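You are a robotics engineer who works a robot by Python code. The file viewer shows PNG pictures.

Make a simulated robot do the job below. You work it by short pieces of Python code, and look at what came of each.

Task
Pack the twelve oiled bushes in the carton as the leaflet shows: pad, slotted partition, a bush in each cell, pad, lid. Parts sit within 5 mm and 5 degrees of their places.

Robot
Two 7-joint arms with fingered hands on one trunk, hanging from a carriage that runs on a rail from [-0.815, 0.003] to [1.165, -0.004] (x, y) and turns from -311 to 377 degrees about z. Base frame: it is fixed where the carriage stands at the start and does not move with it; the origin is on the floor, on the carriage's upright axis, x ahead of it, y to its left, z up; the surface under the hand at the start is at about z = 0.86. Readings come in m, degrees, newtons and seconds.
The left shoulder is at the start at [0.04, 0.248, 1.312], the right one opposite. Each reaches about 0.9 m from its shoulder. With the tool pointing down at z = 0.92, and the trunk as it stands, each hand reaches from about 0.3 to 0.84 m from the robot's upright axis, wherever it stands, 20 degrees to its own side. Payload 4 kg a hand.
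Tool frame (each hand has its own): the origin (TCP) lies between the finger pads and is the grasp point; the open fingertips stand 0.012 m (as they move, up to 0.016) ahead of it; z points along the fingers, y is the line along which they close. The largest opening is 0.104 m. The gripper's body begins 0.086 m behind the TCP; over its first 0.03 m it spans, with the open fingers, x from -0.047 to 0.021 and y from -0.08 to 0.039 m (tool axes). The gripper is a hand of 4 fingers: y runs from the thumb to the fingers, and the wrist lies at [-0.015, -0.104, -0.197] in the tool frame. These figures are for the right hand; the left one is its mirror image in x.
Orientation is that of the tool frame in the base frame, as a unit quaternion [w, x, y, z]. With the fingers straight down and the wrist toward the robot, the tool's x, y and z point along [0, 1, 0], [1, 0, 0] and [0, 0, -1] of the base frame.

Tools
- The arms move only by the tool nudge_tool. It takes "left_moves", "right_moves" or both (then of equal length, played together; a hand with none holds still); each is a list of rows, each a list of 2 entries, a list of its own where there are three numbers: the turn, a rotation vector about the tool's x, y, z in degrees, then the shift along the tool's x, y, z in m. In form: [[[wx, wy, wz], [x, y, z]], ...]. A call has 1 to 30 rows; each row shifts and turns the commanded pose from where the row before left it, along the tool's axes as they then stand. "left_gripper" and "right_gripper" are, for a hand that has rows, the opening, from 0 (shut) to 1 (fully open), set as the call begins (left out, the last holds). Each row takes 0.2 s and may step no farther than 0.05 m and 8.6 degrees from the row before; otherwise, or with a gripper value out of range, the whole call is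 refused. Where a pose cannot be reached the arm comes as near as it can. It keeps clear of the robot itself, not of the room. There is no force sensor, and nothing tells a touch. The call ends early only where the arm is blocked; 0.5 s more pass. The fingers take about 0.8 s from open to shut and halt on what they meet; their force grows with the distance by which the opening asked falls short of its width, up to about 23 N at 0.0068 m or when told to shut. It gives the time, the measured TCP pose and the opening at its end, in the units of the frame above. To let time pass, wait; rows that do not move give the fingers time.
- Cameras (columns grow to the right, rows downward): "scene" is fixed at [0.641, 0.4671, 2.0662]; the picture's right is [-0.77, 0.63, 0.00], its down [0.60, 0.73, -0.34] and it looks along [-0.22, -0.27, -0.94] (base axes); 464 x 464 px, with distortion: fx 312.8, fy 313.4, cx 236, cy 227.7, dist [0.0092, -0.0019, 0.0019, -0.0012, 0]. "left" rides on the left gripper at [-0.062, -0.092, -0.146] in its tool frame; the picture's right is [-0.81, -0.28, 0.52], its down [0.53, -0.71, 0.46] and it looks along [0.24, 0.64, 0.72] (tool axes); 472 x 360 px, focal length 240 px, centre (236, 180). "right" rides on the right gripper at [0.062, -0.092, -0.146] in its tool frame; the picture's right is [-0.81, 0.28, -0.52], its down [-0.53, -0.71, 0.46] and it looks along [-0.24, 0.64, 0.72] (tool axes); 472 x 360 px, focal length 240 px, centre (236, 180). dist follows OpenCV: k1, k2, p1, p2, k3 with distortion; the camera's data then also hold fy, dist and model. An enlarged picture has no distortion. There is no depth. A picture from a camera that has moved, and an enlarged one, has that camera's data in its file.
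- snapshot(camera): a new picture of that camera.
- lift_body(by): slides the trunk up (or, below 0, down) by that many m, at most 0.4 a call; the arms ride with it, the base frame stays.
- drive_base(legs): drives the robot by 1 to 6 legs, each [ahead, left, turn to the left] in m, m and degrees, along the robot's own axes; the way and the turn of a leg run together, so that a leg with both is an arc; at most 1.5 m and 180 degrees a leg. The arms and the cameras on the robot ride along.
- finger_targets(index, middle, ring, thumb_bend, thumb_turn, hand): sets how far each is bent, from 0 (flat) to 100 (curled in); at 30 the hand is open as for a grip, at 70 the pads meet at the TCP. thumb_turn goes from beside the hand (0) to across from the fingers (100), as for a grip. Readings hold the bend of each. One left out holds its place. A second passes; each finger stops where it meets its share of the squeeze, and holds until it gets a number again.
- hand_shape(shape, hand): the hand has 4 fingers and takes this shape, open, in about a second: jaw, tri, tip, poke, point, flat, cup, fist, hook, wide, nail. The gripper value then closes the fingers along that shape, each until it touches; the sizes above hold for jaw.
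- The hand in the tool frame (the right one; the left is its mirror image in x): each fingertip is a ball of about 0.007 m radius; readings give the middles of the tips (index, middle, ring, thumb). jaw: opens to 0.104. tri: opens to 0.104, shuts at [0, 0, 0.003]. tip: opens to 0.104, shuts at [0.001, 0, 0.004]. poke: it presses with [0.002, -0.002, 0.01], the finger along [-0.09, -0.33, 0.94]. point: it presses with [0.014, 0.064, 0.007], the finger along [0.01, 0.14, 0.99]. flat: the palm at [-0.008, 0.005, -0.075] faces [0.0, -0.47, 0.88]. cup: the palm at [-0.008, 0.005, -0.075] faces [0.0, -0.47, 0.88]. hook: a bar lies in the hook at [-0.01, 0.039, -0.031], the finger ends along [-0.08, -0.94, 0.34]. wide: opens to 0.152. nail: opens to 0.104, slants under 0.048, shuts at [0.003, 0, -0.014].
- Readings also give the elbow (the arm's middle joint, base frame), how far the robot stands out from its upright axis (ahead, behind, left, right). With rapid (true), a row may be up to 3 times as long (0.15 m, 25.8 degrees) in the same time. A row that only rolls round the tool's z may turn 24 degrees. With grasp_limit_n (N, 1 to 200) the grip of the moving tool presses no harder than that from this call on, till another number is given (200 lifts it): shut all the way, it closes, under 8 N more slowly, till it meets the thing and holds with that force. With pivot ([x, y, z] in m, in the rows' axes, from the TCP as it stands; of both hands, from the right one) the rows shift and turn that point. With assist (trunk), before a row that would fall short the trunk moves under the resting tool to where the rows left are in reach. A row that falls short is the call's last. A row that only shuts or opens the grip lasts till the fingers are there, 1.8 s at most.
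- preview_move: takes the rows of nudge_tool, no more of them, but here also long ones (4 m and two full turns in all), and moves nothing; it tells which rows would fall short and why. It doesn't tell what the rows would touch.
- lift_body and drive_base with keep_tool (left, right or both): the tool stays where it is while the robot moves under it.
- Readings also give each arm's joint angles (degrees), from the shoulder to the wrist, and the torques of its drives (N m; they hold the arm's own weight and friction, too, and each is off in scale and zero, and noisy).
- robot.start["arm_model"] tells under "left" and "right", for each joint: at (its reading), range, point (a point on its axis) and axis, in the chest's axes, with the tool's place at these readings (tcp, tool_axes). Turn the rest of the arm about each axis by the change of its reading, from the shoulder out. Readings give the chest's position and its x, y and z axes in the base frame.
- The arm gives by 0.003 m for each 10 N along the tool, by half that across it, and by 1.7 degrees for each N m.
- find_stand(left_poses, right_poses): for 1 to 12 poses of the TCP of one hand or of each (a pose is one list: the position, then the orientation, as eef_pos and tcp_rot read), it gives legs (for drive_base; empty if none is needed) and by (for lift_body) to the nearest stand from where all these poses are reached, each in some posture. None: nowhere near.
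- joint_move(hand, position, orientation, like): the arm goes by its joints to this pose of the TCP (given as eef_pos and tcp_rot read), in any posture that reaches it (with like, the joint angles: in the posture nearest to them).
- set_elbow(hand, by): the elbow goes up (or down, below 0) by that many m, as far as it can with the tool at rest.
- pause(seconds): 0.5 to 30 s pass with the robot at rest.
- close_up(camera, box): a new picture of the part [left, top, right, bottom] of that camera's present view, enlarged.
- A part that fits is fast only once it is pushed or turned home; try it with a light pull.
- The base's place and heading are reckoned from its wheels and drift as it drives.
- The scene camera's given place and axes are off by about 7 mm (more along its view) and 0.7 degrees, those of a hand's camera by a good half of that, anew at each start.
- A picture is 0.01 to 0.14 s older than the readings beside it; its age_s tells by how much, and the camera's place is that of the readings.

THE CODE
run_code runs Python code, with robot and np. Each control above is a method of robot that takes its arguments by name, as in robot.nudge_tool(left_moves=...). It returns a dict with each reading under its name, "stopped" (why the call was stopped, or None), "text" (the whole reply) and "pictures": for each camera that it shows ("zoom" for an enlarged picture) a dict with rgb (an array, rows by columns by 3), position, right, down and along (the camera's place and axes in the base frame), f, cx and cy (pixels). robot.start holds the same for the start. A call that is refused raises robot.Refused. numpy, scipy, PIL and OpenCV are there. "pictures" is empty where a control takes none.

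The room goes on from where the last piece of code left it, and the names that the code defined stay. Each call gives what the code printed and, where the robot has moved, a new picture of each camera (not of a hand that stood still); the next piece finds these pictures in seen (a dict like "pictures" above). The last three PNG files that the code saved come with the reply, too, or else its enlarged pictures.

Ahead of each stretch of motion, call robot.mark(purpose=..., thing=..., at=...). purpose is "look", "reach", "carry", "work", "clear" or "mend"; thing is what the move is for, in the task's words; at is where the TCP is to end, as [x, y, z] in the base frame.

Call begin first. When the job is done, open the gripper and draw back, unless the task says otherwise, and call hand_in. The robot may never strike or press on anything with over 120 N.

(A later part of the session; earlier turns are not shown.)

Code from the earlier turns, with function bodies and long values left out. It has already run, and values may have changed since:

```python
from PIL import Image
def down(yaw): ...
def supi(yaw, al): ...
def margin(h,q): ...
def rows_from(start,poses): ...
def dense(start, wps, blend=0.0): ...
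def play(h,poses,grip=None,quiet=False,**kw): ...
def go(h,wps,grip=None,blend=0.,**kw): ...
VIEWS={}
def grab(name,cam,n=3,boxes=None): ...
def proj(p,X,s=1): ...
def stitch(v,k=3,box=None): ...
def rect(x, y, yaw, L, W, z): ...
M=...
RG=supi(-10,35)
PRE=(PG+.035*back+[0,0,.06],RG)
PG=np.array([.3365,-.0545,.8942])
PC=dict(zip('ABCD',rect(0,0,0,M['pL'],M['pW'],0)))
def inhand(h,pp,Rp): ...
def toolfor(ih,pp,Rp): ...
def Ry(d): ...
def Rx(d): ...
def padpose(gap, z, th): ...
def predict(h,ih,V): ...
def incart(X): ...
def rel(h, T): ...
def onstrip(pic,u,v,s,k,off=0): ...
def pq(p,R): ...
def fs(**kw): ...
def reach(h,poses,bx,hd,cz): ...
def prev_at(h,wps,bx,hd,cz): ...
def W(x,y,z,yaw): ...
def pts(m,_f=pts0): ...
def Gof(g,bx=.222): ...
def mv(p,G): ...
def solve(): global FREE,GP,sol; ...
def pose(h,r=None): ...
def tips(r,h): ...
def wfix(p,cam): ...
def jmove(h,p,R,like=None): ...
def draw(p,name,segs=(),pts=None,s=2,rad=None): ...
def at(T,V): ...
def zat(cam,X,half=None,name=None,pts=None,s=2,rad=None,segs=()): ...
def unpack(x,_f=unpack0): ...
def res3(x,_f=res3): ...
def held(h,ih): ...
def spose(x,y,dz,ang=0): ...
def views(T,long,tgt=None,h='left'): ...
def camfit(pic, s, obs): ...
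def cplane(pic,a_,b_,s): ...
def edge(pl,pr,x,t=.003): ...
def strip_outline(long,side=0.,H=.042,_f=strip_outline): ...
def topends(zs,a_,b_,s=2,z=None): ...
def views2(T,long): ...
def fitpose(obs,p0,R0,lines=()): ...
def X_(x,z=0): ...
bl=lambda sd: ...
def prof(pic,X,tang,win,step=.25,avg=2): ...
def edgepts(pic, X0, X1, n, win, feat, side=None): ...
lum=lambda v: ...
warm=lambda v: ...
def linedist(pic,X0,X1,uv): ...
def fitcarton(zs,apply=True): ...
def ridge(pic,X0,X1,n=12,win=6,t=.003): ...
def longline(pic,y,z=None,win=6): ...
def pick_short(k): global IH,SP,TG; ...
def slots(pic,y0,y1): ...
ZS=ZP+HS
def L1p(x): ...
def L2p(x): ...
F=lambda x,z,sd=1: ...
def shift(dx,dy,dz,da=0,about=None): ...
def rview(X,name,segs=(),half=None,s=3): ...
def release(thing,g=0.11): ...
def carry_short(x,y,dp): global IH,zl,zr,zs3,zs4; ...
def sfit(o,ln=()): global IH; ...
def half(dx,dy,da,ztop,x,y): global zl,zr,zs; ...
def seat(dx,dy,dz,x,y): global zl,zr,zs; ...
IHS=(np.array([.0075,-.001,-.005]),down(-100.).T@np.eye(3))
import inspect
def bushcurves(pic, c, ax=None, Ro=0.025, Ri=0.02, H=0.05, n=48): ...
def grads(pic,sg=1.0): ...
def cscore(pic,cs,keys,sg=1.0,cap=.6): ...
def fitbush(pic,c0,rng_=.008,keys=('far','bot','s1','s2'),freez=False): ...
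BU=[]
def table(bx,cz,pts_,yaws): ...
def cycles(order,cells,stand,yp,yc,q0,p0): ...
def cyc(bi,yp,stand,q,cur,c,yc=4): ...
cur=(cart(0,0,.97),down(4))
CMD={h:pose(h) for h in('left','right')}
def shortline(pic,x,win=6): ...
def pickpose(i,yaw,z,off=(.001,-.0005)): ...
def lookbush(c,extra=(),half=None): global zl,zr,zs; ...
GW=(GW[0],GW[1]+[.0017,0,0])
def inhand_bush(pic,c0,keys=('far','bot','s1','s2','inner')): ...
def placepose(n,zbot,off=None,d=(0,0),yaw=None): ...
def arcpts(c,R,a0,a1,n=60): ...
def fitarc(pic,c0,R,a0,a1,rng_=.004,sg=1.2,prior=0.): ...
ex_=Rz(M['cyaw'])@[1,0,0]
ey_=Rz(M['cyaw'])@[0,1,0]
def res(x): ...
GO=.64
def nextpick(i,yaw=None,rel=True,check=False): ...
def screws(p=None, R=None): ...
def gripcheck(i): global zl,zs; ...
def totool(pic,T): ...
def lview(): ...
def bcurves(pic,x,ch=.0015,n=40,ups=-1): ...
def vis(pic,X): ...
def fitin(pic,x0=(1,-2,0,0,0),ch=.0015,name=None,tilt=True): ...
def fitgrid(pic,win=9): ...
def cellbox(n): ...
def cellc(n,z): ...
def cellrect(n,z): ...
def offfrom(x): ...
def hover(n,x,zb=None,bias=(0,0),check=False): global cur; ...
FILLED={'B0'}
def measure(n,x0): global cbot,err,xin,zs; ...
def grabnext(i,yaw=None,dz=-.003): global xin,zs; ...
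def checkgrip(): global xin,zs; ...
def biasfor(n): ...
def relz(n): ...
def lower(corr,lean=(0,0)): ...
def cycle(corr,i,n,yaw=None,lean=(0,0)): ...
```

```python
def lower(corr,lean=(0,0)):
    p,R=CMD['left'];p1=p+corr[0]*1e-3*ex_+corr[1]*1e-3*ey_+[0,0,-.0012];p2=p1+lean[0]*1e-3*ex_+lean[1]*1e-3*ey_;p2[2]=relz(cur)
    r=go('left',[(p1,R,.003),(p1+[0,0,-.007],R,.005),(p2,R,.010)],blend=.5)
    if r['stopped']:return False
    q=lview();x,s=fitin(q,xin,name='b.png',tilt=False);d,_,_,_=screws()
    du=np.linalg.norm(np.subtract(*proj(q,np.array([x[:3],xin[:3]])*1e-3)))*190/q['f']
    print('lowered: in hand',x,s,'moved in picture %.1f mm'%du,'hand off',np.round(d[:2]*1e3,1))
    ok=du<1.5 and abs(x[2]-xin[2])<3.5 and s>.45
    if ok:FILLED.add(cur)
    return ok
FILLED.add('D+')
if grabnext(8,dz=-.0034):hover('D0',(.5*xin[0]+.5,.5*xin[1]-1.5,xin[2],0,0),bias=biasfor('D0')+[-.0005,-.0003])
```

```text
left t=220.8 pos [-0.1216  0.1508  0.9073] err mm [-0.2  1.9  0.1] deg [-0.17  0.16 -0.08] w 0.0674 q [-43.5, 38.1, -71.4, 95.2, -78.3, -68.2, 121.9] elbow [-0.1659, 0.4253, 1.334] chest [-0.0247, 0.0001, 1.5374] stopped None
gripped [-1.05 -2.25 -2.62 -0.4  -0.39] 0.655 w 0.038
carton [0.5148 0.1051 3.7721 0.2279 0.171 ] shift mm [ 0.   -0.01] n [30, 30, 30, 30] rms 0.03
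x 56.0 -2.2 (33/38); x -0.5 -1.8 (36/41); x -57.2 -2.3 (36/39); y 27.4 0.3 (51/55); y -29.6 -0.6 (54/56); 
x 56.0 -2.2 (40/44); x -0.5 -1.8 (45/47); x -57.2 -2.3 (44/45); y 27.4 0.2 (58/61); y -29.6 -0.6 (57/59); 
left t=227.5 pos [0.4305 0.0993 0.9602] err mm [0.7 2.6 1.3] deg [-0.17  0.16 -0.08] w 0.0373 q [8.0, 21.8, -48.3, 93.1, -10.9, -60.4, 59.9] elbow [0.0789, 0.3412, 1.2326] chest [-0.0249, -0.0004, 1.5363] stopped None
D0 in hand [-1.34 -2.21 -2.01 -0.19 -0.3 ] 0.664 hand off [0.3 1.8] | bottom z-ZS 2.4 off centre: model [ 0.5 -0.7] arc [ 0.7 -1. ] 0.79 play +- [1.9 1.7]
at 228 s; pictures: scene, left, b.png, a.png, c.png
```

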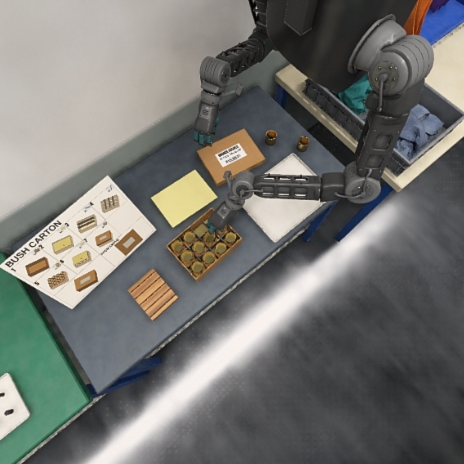

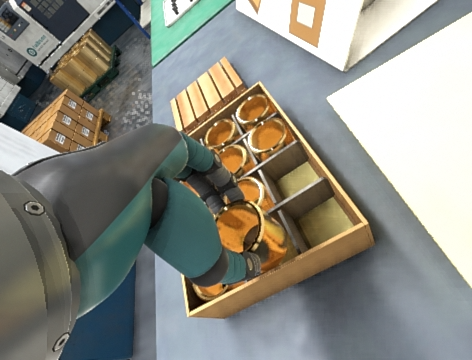

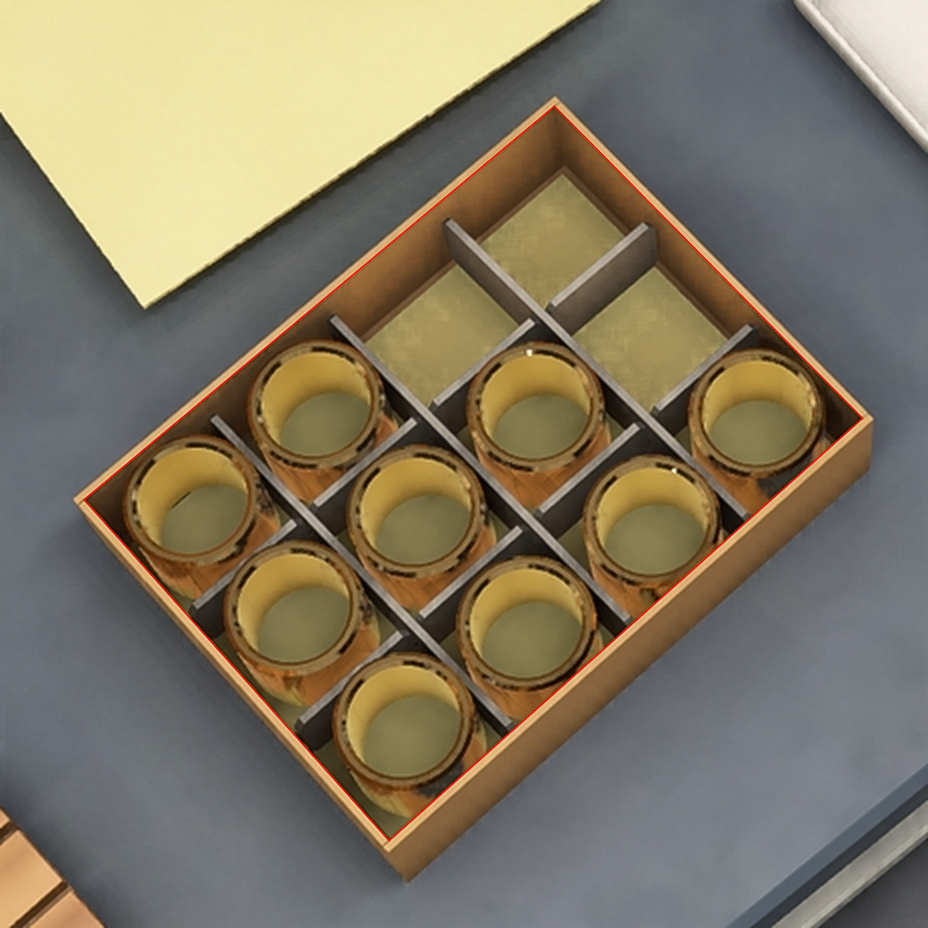

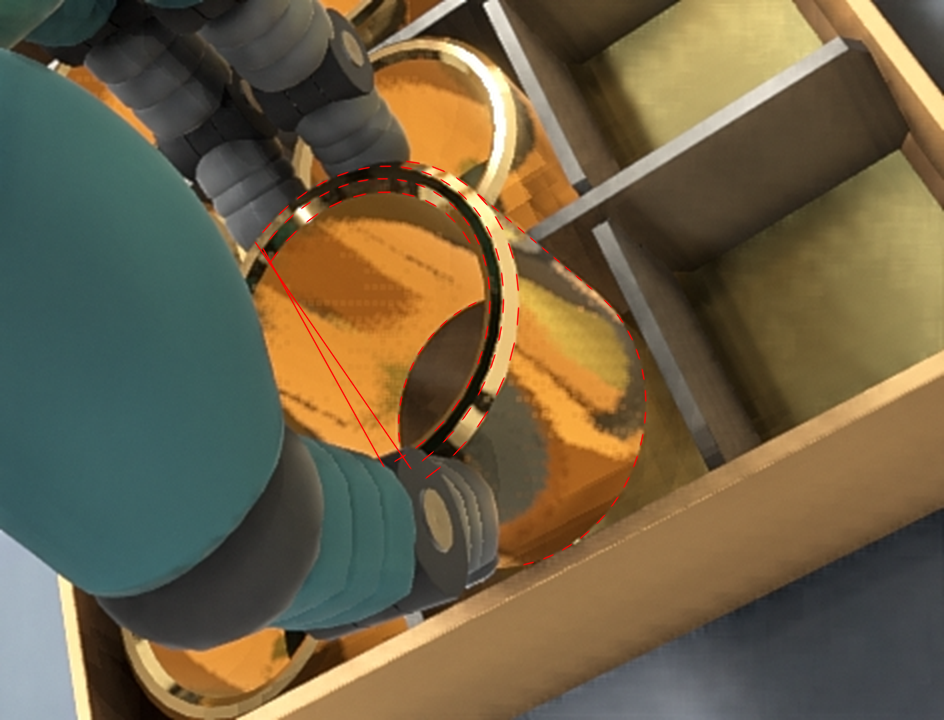

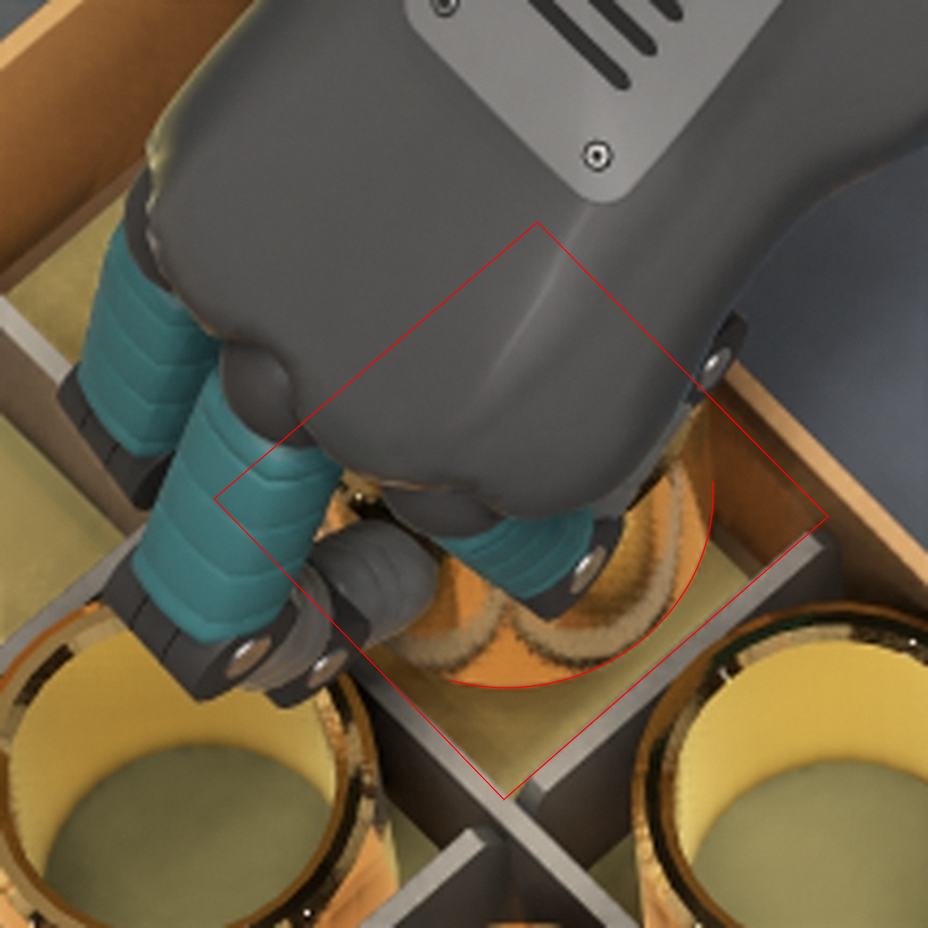

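```python
COR=np.array([-.0003,-.0002,0])
cycle((-.6,.9),7,'C-')
```

```text
left t=228.9 pos [0.4303 0.0994 0.933 ] err mm [ 1.1  1.8 -0. ] deg [-0.17  0.16 -0.08] w 0.037 q [7.8, 20.3, -48.5, 88.0, -12.7, -56.5, 61.3] elbow [0.0777, 0.3403, 1.2311] chest [-0.0249, -0.0003, 1.5363] stopped None
lowered: in hand [-1.48 -2.41 -2.51  0.    0.  ] 0.63 moved in picture 0.1 mm hand off [0.7 2.2]
left t=234.4 pos [-0.1008  0.0118  0.9066] err mm [-0.8  1.6 -0.6] deg [-0.17  0.16 -0.08] w 0.0665 q [-36.1, 19.3, -78.5, 86.4, -73.5, -74.3, 111.6] elbow [-0.1665, 0.3257, 1.276] chest [-0.0248, -0.0003, 1.5363] stopped None
gripped [-1.73 -1.94 -3.47 -0.41 -0.4 ] 0.659 w 0.0382
carton [0.5148 0.1051 3.7707 0.2279 0.171 ] shift mm [0. 0.] n [30, 30, 30, 30] rms 0.03
x 56.0 -2.2 (34/41); x -0.5 -1.8 (35/41); x -57.3 -2.3 (41/42); y 28.0 -0.6 (51/54); y -29.6 -0.6 (54/56); 
x 56.0 -2.2 (40/45); x -0.5 -1.8 (45/47); x -57.3 -2.3 (42/44); y 28.0 -0.6 (53/56); y -29.6 -0.6 (57/60); 
left t=241.2 pos [0.492  0.0476 0.959 ] err mm [0.9 2.5 0.9] deg [-0.17  0.16 -0.08] w 0.0377 q [15.2, 8.9, -45.4, 77.9, -12.5, -58.6, 55.0] elbow [0.1248, 0.2757, 1.2274] chest [-0.0237, -0.001, 1.5359] stopped None
C- in hand [-2.21 -2.1  -2.73 -0.6  -0.45] 0.685 hand off [0.3 2.2] | bottom z-ZS 2.3 off centre: model [0.6 0.2] arc [0.3 0.1] 0.7 play +- [1.8 1.5]
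at 241 s; pictures: scene, left, b.png, a.png, c.png
```

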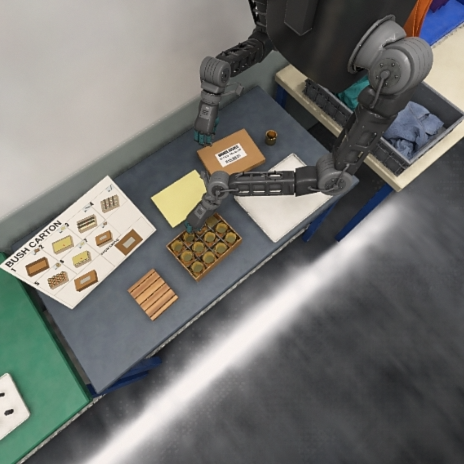

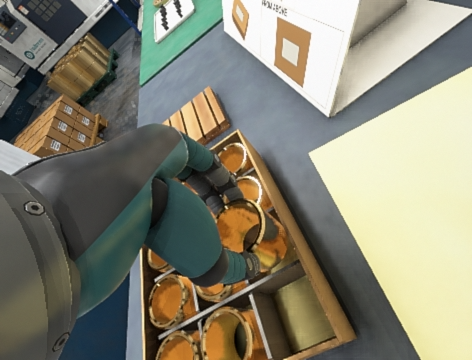

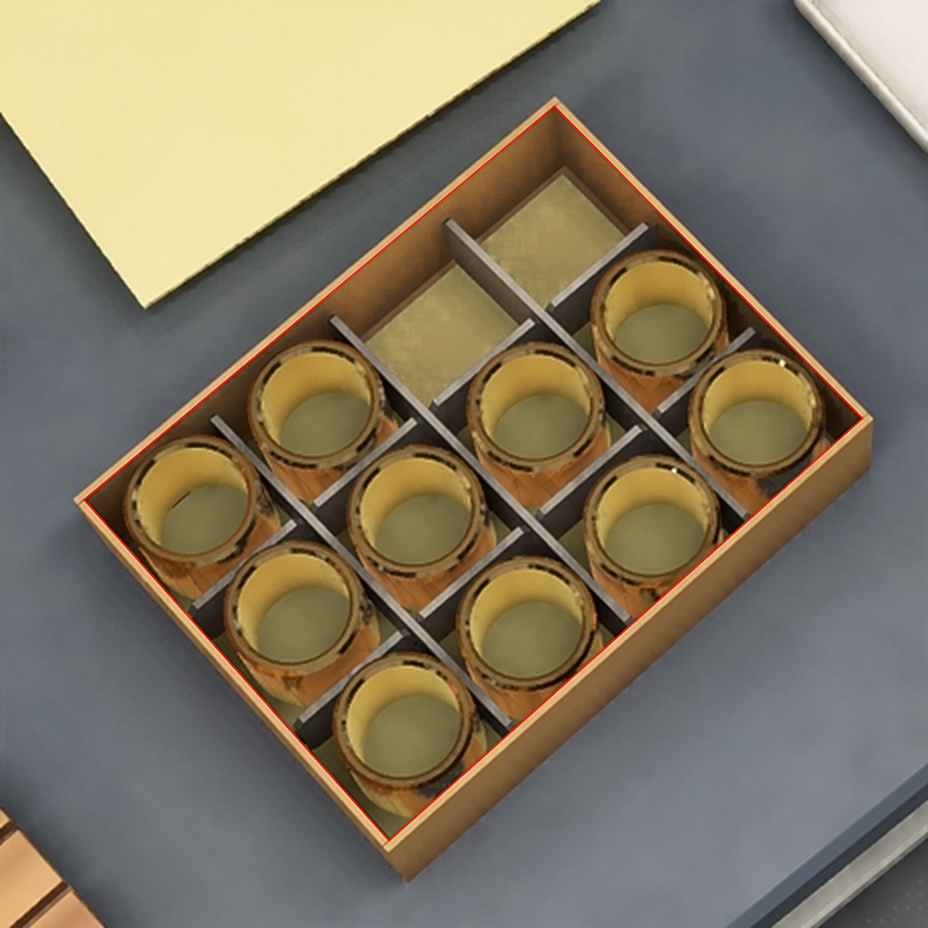

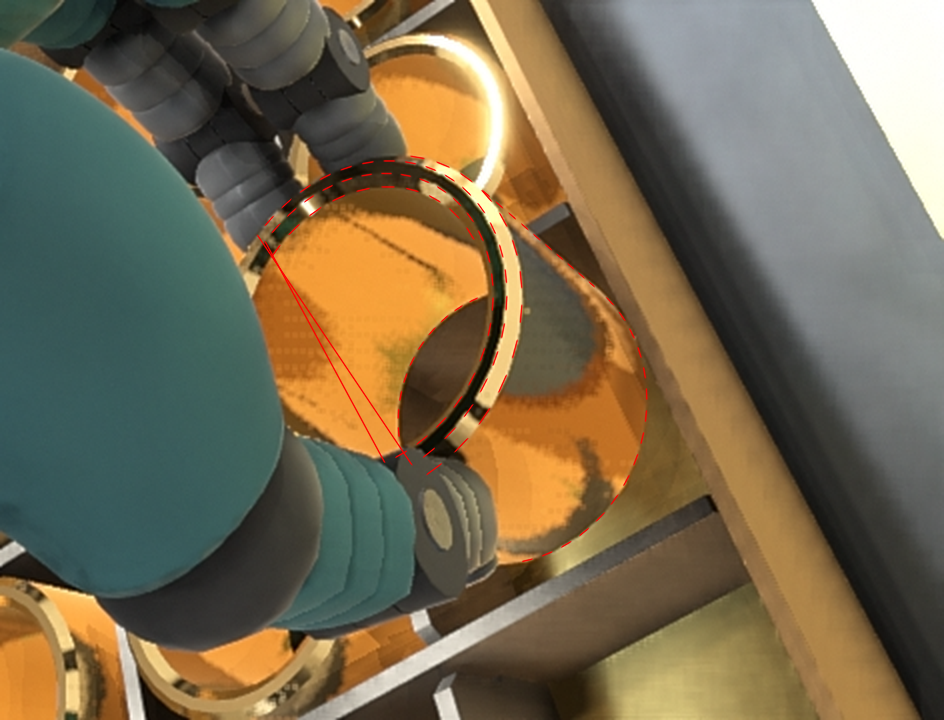

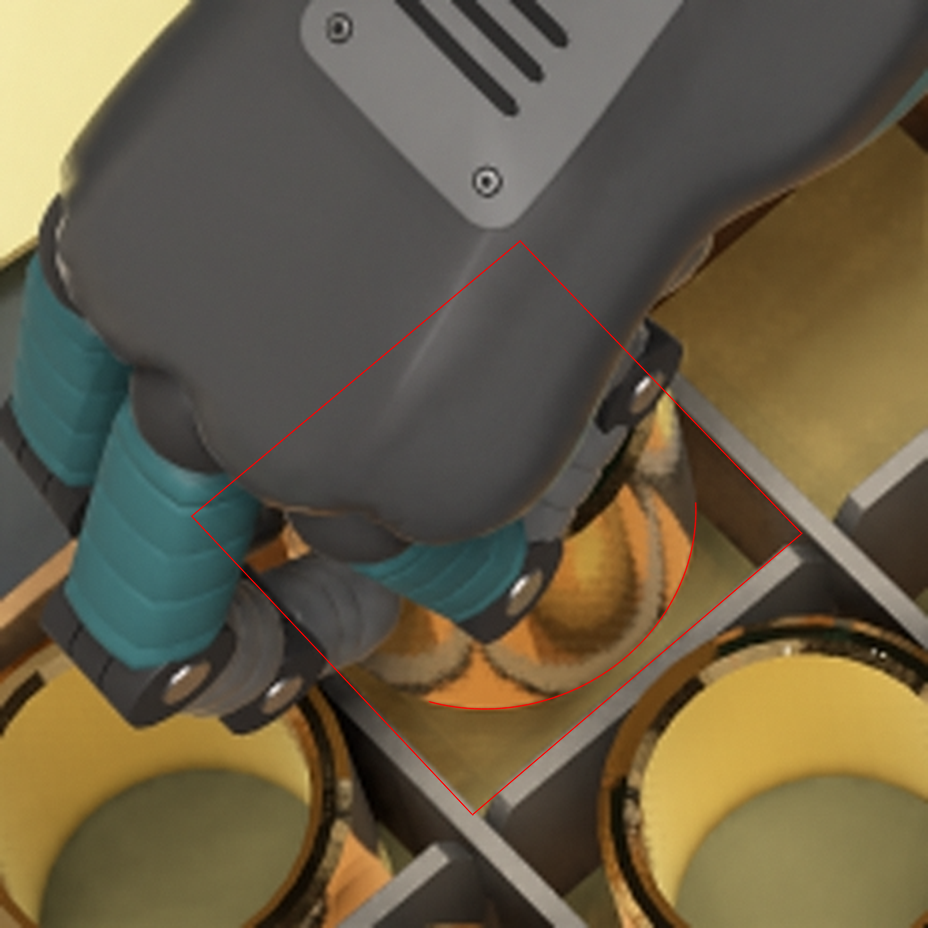

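```python
COR=np.array([-.0003,-.0012,0])
ok=lower((-.3,-.2))
if ok:
    i=6;pg,Rg=pickpose(i,-22,BU[i][2]-.0034,off=(.0005,-.0002));p,R=CMD['left'];zt=.972
    w=[([p[0],p[1],zt],R,.022),([.22,.03,zt],down(-8),.045),([pg[0],pg[1],zt],Rg,.045),([pg[0],pg[1],pg[2]+.018],Rg,.022),(pg,Rg,.011)]
    ps=dense(CMD['left'],w,1.8);t=robot.preview_move(left_moves=rows_from(CMD['left'],ps))['text'].split('\n')[0];print(len(ps),t)
    if 'every row' in t:
        release('oiled bush',GO)
        robot.mark(purpose='reach',thing='oiled bush',at=pg.tolist())
        r=play('left',ps)
        if not r['stopped']:
            play('left',[CMD['left']],grip=0,quiet=True);print(checkgrip())
```

```text
left t=242.7 pos [0.4933 0.0468 0.9299] err mm [ 2.4  1.9 -0.5] deg [-0.17  0.16 -0.08] w 0.0374 q [15.7, 7.2, -45.6, 71.4, -14.3, -53.9, 56.8] elbow [0.1247, 0.2686, 1.2305] chest [-0.0237, -0.001, 1.5359] stopped None
lowered: in hand [-1.85 -2.25 -3.15  0.    0.  ] 0.613 moved in picture 0.5 mm hand off [1.2 2.7]
20 every row is in reach
left t=248.1 pos [-0.01   -0.1031  0.9086] err mm [1.9 1.5 1.4] deg [0.   0.   0.13] w 0.0678 q [-24.7, 10.5, -78.9, 86.1, -61.8, -60.3, 79.7] elbow [-0.1143, 0.2768, 1.2368] chest [-0.0247, 0.0002, 1.5375] stopped None
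gripped [-2.18 -4.58 -2.11 -0.07 -0.24] 0.678 w 0.0421
carton [0.5148 0.1051 3.7729 0.2279 0.171 ] shift mm [-0.  0.] n [30, 30, 30, 30] rms 0.03
x 56.0 -2.3 (36/41); x -0.9 -1.7 (42/43); x -57.6 -1.2 (31/39); y 28.3 -0.7 (49/54); y -28.5 -2.1 (47/55); 
x 56.0 -2.3 (39/44); x -0.8 -1.7 (45/47); x -57.6 -1.2 (37/38); y 28.3 -0.7 (51/55); y -28.5 -2.1 (49/56); 
True
at 250 s; pictures: scene, left, a.png, b.png
```

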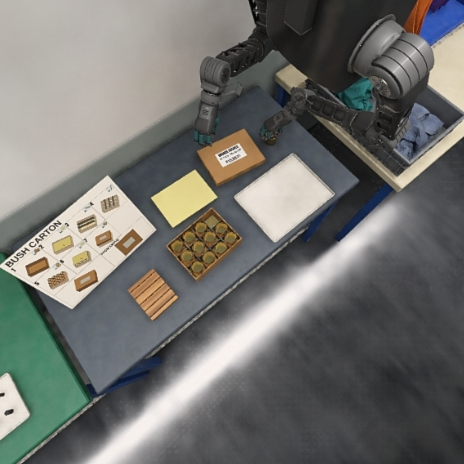

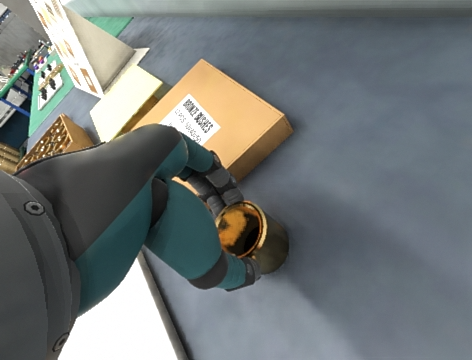

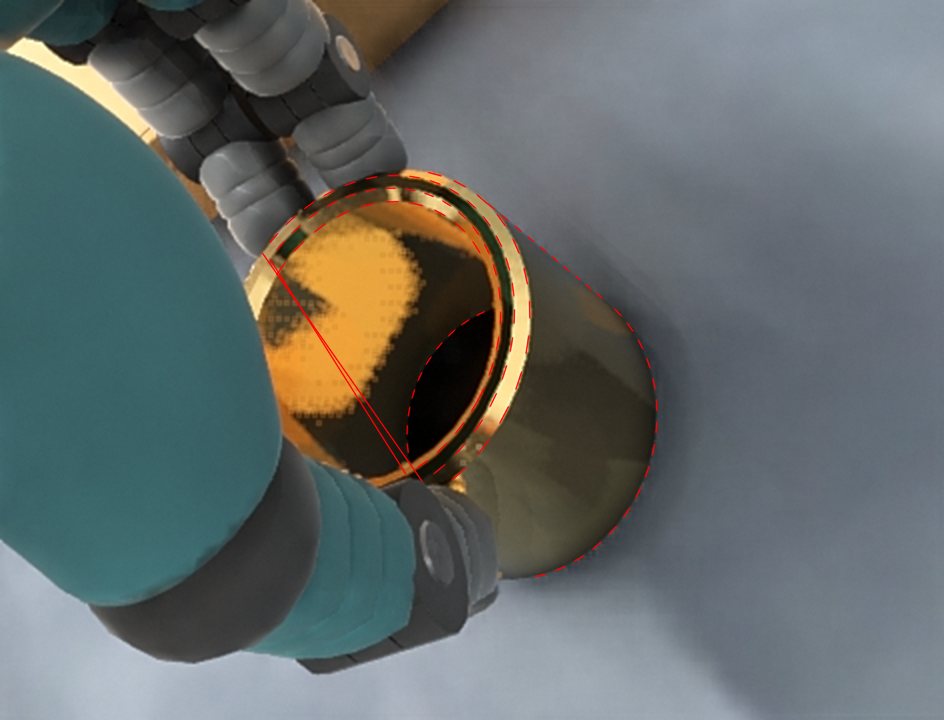

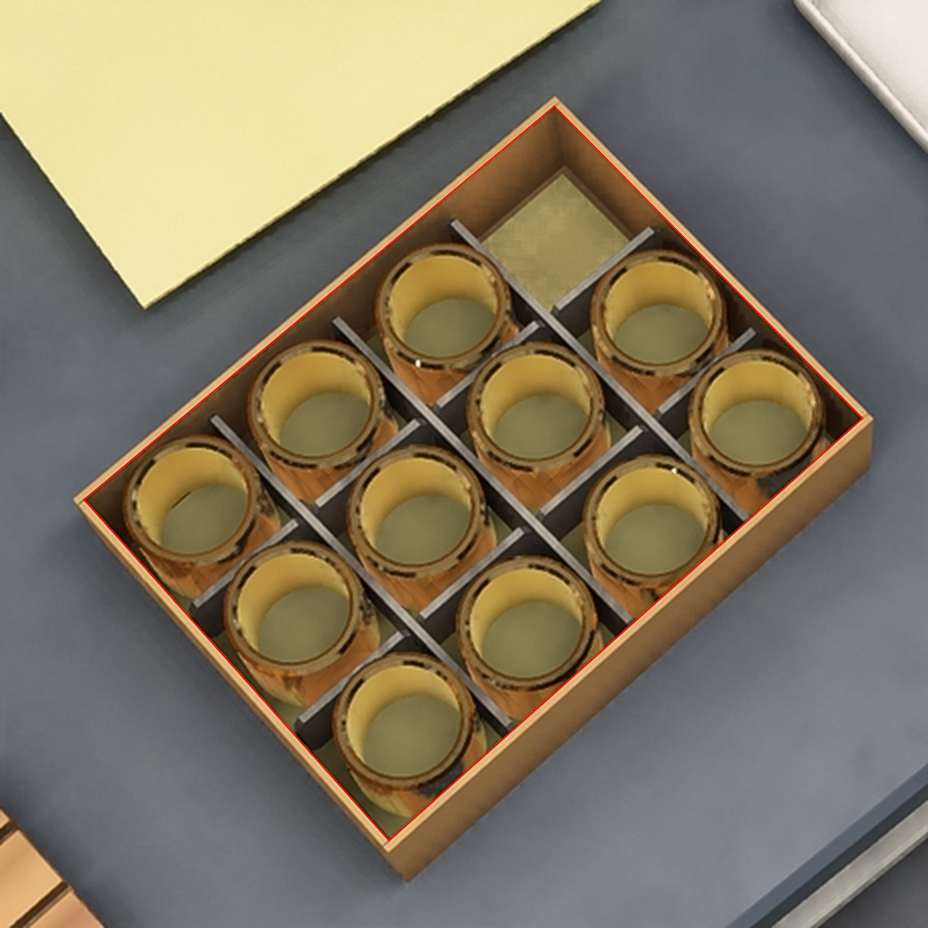

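```python
v=grab('L10','left',boxes=[[150,40,310,162],[150,120,310,242],[60,60,220,182]]);v['GW']=GW
n='D-';off=offfrom((-2.0,-3.6,xin[2]));ph,Rh=placepose(n,ZS+.003,off,d=(-.0004,-.0012));p,R=CMD['left']
w=[([p[0],p[1],p[2]+.008],R,.008),([p[0],p[1],.985],R,.026),([.22,.03,.988],down(-6),.042),([ph[0],ph[1],.992],Rh,.042),(ph,Rh,.014)]
ps=dense(CMD['left'],w,1.6);t=robot.preview_move(left_moves=rows_from(CMD['left'],ps))['text'].split('\n')[0];print(len(ps),t)
robot.mark(purpose='carry',thing='oiled bush',at=[ph[0],ph[1],relz(n)]);cur=n
play('left',ps);measure(n,(-2,-3.6,-2,0,0))
```

```text
20 every row is in reach
left t=254.1 pos [0.4363 0.0451 0.9594] err mm [ 1.6  1.3 -0. ] deg [-0.32 -0.01 -0.  ] w 0.037 q [7.0, 11.4, -45.8, 87.8, -17.5, -61.4, 57.2] elbow [0.0745, 0.2909, 1.2179] chest [-0.0248, 0.0002, 1.537] stopped None
D- in hand [-2.54 -3.64 -0.83  0.05 -0.15] 0.686 hand off [0.2 1.9] | bottom z-ZS 1.7 off centre: model [0.  0.1] arc [ 0.9 -0.2] 0.8 play +- [2.  2.9]
at 254 s; pictures: scene, left, a.png, c.png
```

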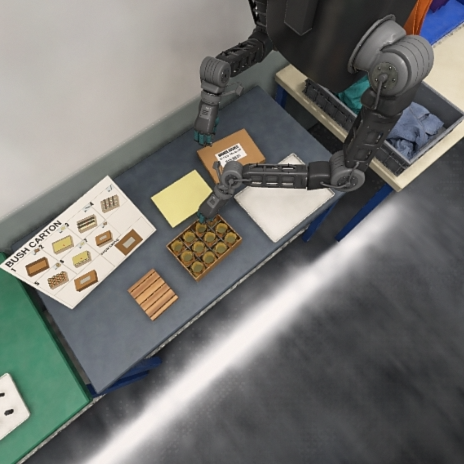

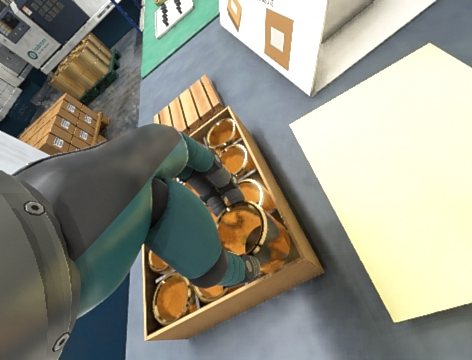

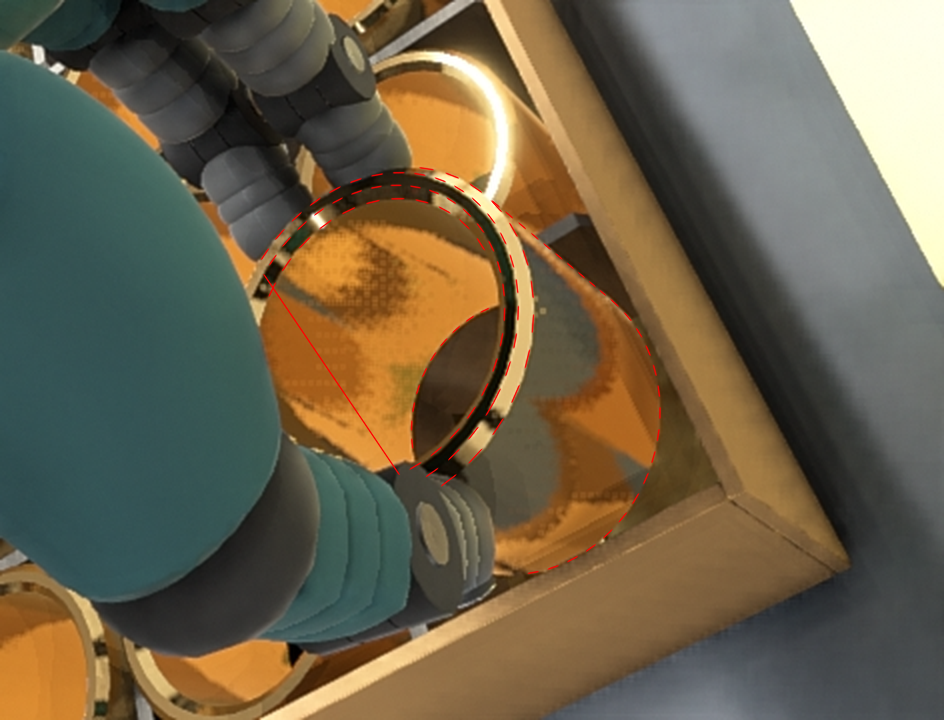

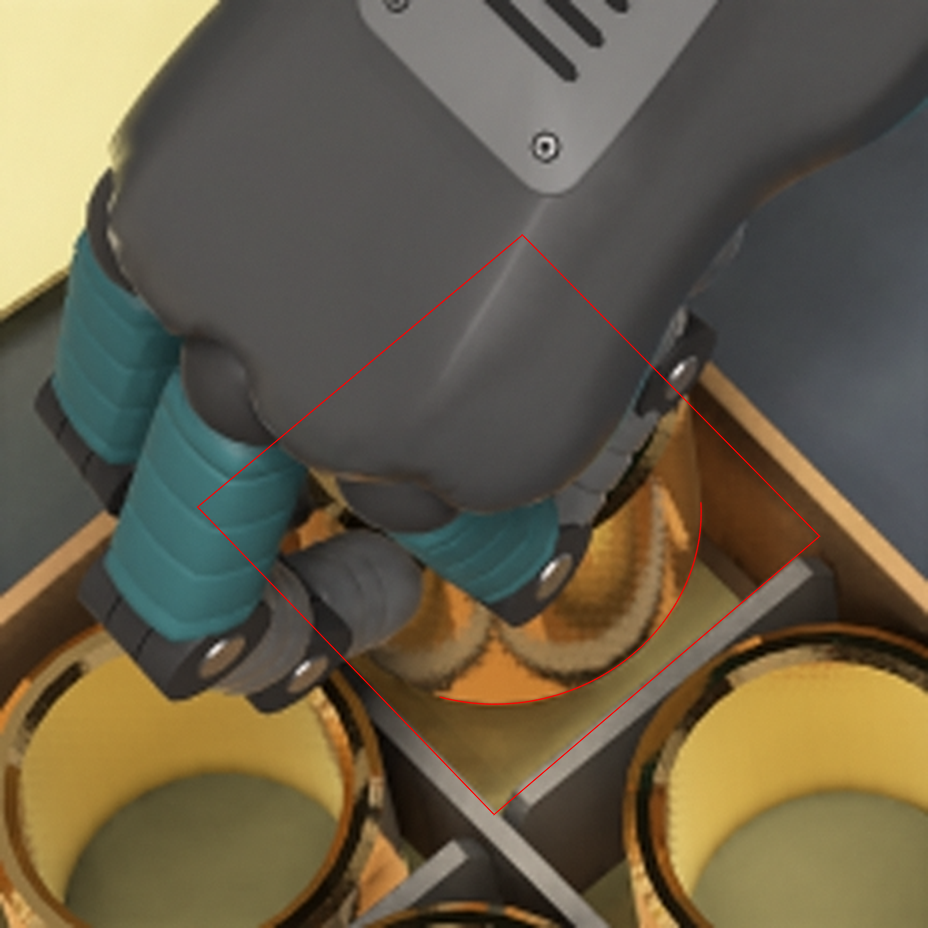

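```python
print(lower((-.6,-.6)))
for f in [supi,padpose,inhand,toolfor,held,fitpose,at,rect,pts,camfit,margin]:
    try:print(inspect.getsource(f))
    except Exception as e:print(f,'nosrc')
print(PC)
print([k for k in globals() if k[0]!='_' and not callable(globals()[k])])
```

```text
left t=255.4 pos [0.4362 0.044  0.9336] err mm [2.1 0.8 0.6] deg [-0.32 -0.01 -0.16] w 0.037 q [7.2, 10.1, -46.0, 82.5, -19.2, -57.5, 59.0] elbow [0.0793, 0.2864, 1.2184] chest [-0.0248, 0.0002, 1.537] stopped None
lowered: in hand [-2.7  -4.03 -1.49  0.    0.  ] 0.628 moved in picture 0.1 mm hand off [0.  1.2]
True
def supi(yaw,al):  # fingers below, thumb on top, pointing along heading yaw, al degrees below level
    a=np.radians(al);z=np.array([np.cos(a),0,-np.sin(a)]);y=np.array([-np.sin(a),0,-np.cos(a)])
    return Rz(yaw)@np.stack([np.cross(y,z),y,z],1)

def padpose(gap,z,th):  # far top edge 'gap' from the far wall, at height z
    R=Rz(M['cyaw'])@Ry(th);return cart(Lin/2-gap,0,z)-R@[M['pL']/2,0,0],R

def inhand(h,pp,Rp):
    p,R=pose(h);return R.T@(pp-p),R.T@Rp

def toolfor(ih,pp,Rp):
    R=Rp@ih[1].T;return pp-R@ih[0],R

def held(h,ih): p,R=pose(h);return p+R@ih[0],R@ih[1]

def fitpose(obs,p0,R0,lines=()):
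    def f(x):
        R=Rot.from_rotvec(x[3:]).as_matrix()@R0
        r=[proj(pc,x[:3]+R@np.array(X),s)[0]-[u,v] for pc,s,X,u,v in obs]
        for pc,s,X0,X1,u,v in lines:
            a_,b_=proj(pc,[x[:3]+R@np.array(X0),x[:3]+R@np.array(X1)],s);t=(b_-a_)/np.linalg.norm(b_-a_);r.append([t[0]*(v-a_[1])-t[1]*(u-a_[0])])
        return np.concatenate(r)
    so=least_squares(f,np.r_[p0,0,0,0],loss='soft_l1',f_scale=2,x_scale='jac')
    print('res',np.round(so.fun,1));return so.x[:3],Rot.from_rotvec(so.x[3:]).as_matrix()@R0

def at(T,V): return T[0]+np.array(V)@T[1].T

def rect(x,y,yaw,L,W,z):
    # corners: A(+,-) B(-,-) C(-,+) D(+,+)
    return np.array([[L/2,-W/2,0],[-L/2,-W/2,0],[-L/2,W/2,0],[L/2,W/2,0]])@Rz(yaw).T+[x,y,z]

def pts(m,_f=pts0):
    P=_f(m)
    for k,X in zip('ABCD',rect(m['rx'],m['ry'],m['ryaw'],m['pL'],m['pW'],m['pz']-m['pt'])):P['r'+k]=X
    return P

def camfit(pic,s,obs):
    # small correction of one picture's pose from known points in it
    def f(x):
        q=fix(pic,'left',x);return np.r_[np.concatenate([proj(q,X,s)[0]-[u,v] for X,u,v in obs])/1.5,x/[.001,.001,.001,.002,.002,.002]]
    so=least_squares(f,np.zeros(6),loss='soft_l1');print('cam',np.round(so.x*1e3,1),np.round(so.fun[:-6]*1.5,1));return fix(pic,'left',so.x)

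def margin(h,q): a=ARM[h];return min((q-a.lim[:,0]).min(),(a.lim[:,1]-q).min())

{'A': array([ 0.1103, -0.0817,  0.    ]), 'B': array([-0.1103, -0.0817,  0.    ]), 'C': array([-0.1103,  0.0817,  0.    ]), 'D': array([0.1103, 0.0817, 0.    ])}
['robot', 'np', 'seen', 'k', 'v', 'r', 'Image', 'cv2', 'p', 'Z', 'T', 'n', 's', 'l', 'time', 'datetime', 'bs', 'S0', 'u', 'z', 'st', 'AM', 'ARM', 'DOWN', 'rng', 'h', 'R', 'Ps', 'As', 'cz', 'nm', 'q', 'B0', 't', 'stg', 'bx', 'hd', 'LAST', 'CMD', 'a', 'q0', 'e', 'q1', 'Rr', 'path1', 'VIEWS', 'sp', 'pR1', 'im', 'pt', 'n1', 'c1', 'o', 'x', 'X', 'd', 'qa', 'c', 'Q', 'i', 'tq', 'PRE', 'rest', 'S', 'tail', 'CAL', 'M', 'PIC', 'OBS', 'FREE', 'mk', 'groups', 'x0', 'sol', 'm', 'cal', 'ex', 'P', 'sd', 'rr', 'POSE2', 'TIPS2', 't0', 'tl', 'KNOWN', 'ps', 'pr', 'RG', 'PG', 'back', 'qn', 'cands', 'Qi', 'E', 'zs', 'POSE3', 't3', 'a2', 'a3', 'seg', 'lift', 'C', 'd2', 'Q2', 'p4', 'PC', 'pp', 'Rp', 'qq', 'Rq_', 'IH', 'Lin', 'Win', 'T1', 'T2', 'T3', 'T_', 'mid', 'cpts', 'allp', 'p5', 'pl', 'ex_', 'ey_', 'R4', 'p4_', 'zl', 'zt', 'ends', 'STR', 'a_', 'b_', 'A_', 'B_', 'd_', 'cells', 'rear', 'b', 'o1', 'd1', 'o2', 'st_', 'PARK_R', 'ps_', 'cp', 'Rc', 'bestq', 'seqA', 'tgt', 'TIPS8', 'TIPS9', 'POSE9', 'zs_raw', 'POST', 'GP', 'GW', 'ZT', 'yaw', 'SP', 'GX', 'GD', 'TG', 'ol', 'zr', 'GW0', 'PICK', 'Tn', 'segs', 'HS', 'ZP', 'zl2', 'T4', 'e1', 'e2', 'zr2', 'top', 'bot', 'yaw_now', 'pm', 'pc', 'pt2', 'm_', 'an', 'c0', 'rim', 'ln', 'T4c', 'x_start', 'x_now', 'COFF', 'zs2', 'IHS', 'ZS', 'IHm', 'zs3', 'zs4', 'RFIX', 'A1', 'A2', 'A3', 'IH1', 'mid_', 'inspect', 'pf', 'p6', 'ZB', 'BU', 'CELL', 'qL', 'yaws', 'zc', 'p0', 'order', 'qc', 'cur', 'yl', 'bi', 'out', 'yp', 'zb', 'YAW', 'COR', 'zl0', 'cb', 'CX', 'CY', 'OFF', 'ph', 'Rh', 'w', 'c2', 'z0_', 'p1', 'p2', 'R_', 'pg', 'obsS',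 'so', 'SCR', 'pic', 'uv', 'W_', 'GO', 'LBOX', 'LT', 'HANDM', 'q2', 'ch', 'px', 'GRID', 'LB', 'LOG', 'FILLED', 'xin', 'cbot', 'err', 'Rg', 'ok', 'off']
at 255 s; pictures: scene, left, b.png
```

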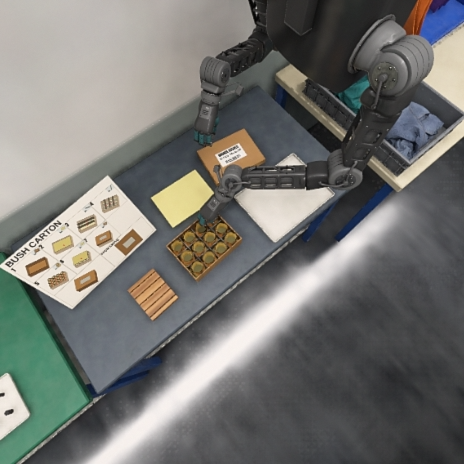

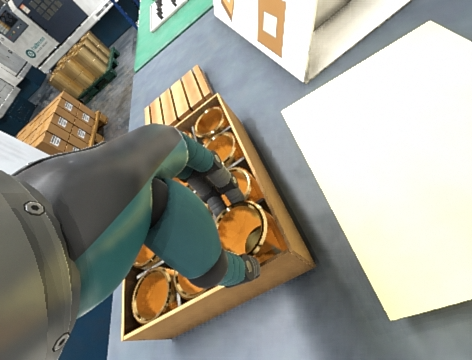

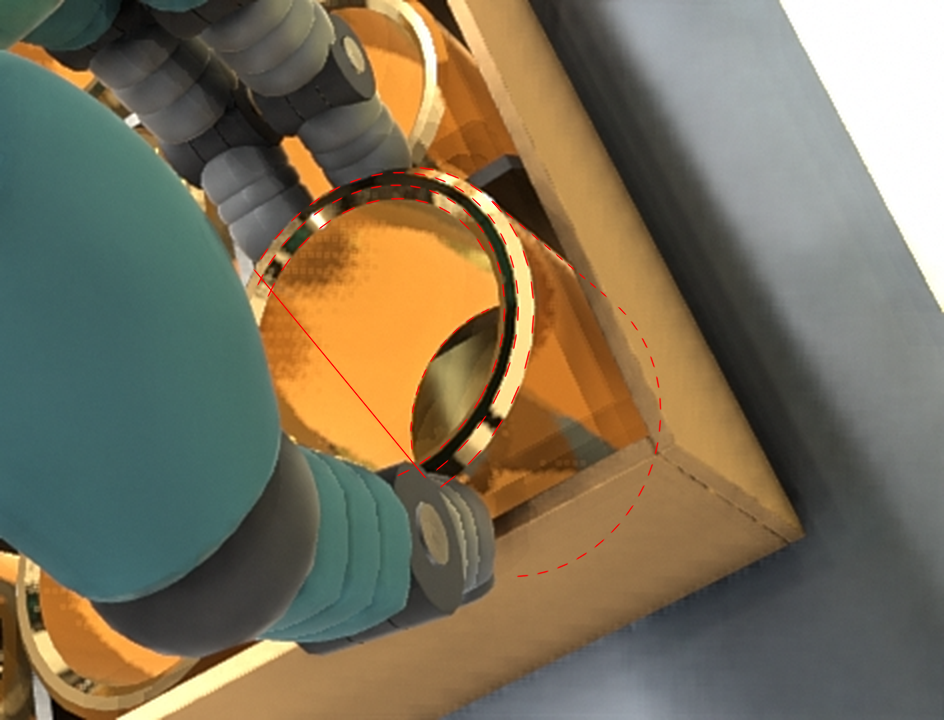

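```python
ims=[]
for k in ['R1','R2','R3','R4','R5','R6','L6','L7','L8']:
    v=VIEWS[k];im=Image.fromarray(v['full']['rgb']).resize((590,450),Image.LANCZOS);ims.append(np.array(im));print(k,np.round(v['tcp'][0],3),len(v['tiles']))
Image.fromarray(np.vstack([np.hstack(ims[i:i+3]) for i in (0,3,6)])).save('a.png')
print(PG,RG,PRE if not isinstance(PRE,list) else len(PRE));print(IHS if 'IHS' in globals() else None)
```

```text
R1 [ 0.4   -0.06   1.045] 9
R2 [ 0.363 -0.043  1.014] 9
R3 [ 0.302 -0.047  0.953] 9
R4 [ 0.336 -0.034  0.993] 9
R5 [0.424 0.154 1.014] 9
R6 [ 0.32 -0.11  1.06] 9
L6 [0.423 0.32  1.194] 9
L7 [0.647 0.32  1.196] 9
L8 [0.719 0.187 1.075] 9
[ 0.3365 -0.0545  0.8942] [[-0.1736 -0.5649  0.8067]
 [-0.9848  0.0996 -0.1422]
 [ 0.     -0.8192 -0.5736]] (array([ 0.302 , -0.0479,  0.954 ]), array([[-0.1736, -0.5649,  0.8067],
       [-0.9848,  0.0996, -0.1422],
       [ 0.    , -0.8192, -0.5736]]))
(array([ 0.0075, -0.001 , -0.005 ]), array([[ 0.9848, -0.1736,  0.    ],
       [-0.1736, -0.9848,  0.    ],
       [ 0.    ,  0.    , -1.    ]]))
at 255 s; pictures: a.png
```

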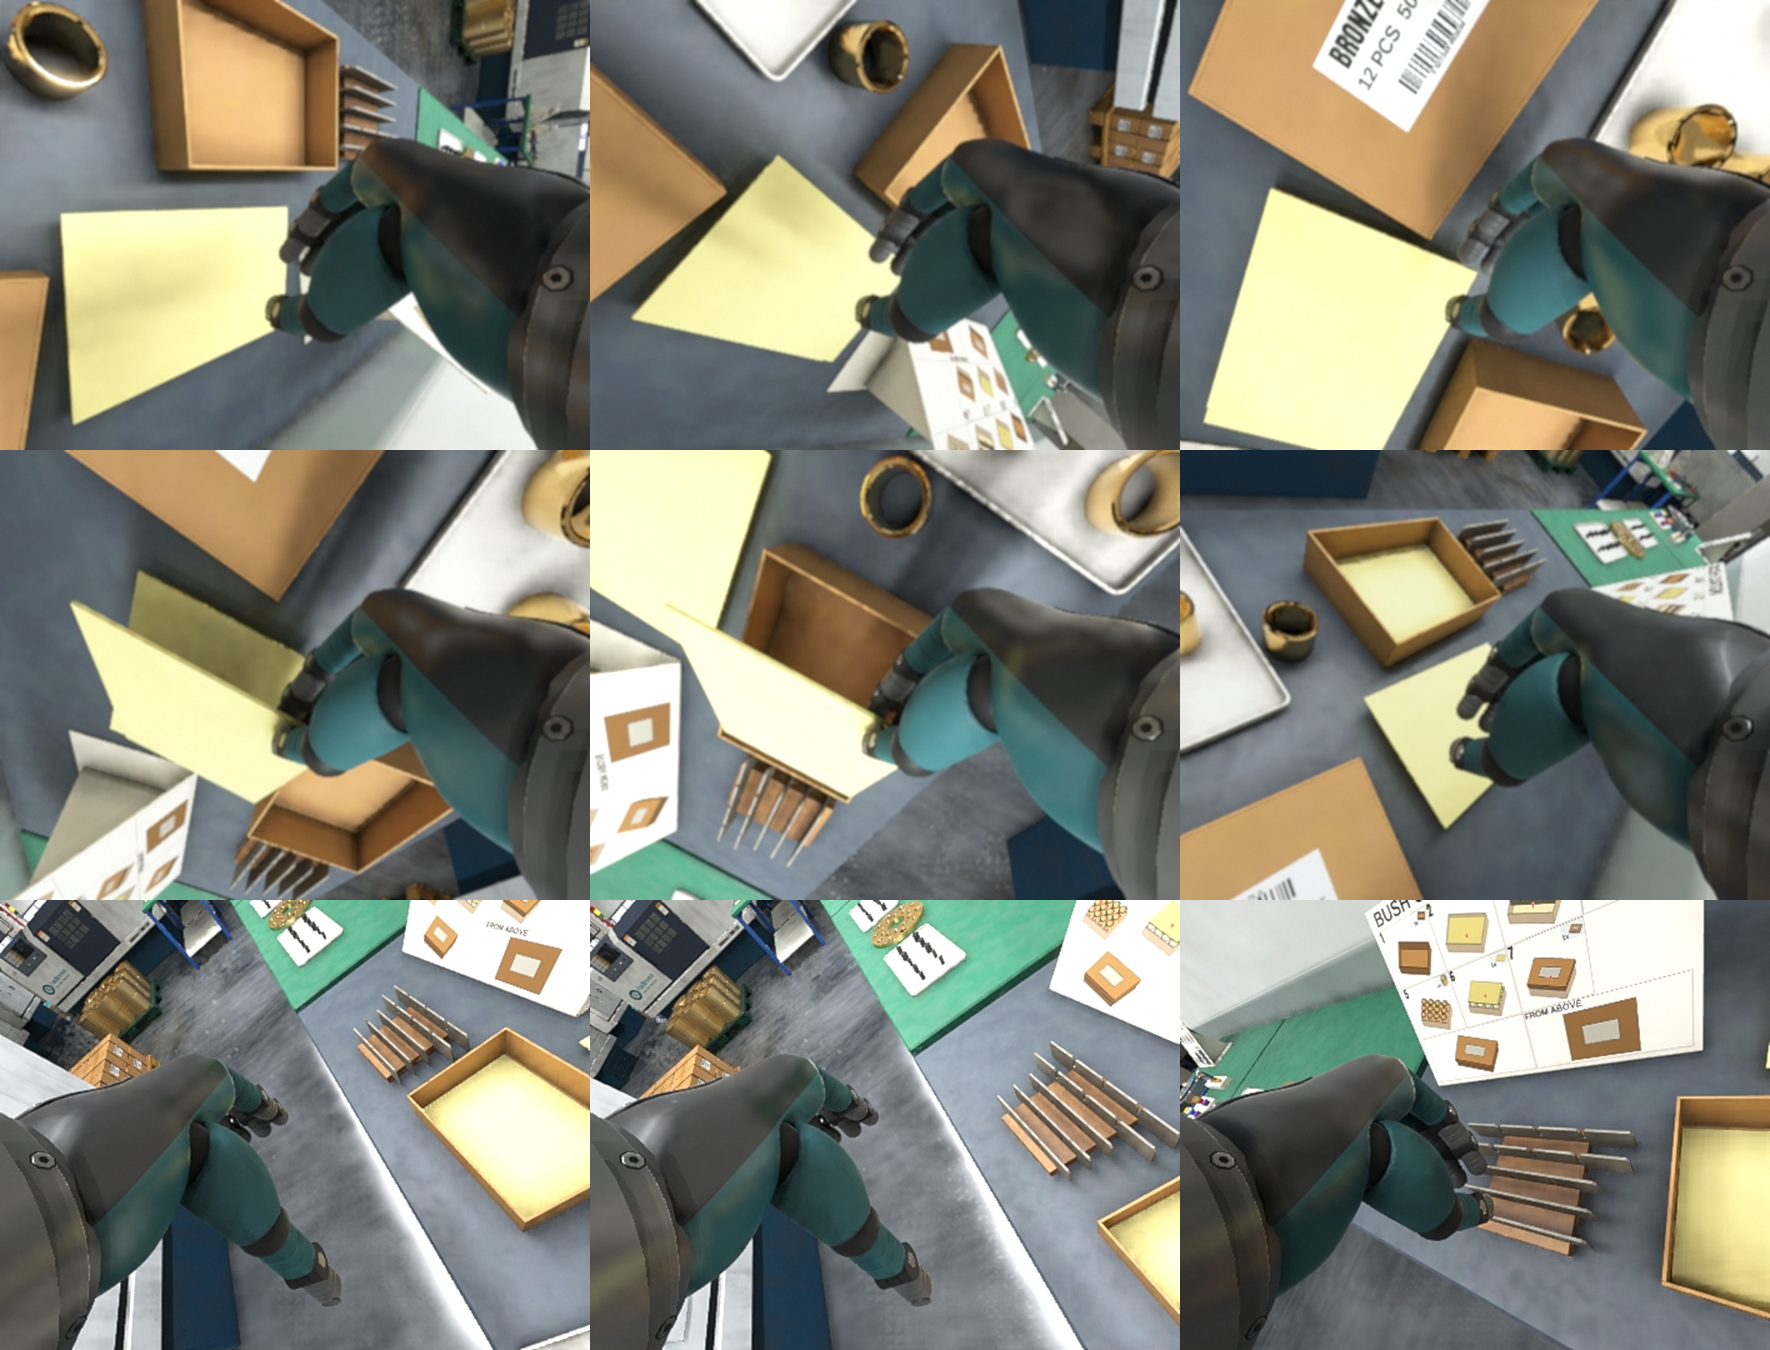

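```python
v=VIEWS['L10'];pL=wfix(stitch(v,k=8,box=[70,60,180,150]),'left');P=pts(M)
draw(pL,'a.png',segs=[[P['r'+k] for k in 'ABCDA']],s=1)
zs=zat('scene',np.array([P['r'+k] for k in 'ABCD']),None,'c.png',segs=[[P['r'+k] for k in 'ABCDA']])
zr=zat('right',np.array([P['r'+k] for k in 'ABCD']),None,'b.png',segs=[[P['r'+k] for k in 'ABCDA']])
print({k:P['r'+k] for k in 'ABCD'},{k:P['l'+k] for k in 'ABCD'})
```

```text
{'A': array([ 0.5661, -0.1942,  0.8903]), 'B': array([ 0.3462, -0.1867,  0.8903]), 'C': array([ 0.3518, -0.0237,  0.8903]), 'D': array([ 0.5717, -0.0313,  0.8903])} {'A': array([ 0.2847, -0.2546,  0.8886]), 'B': array([ 0.0492, -0.2158,  0.8886]), 'C': array([ 0.0788, -0.0362,  0.8886]), 'D': array([ 0.3142, -0.075 ,  0.8886])}
at 255 s; pictures: a.png, c.png, b.png
```

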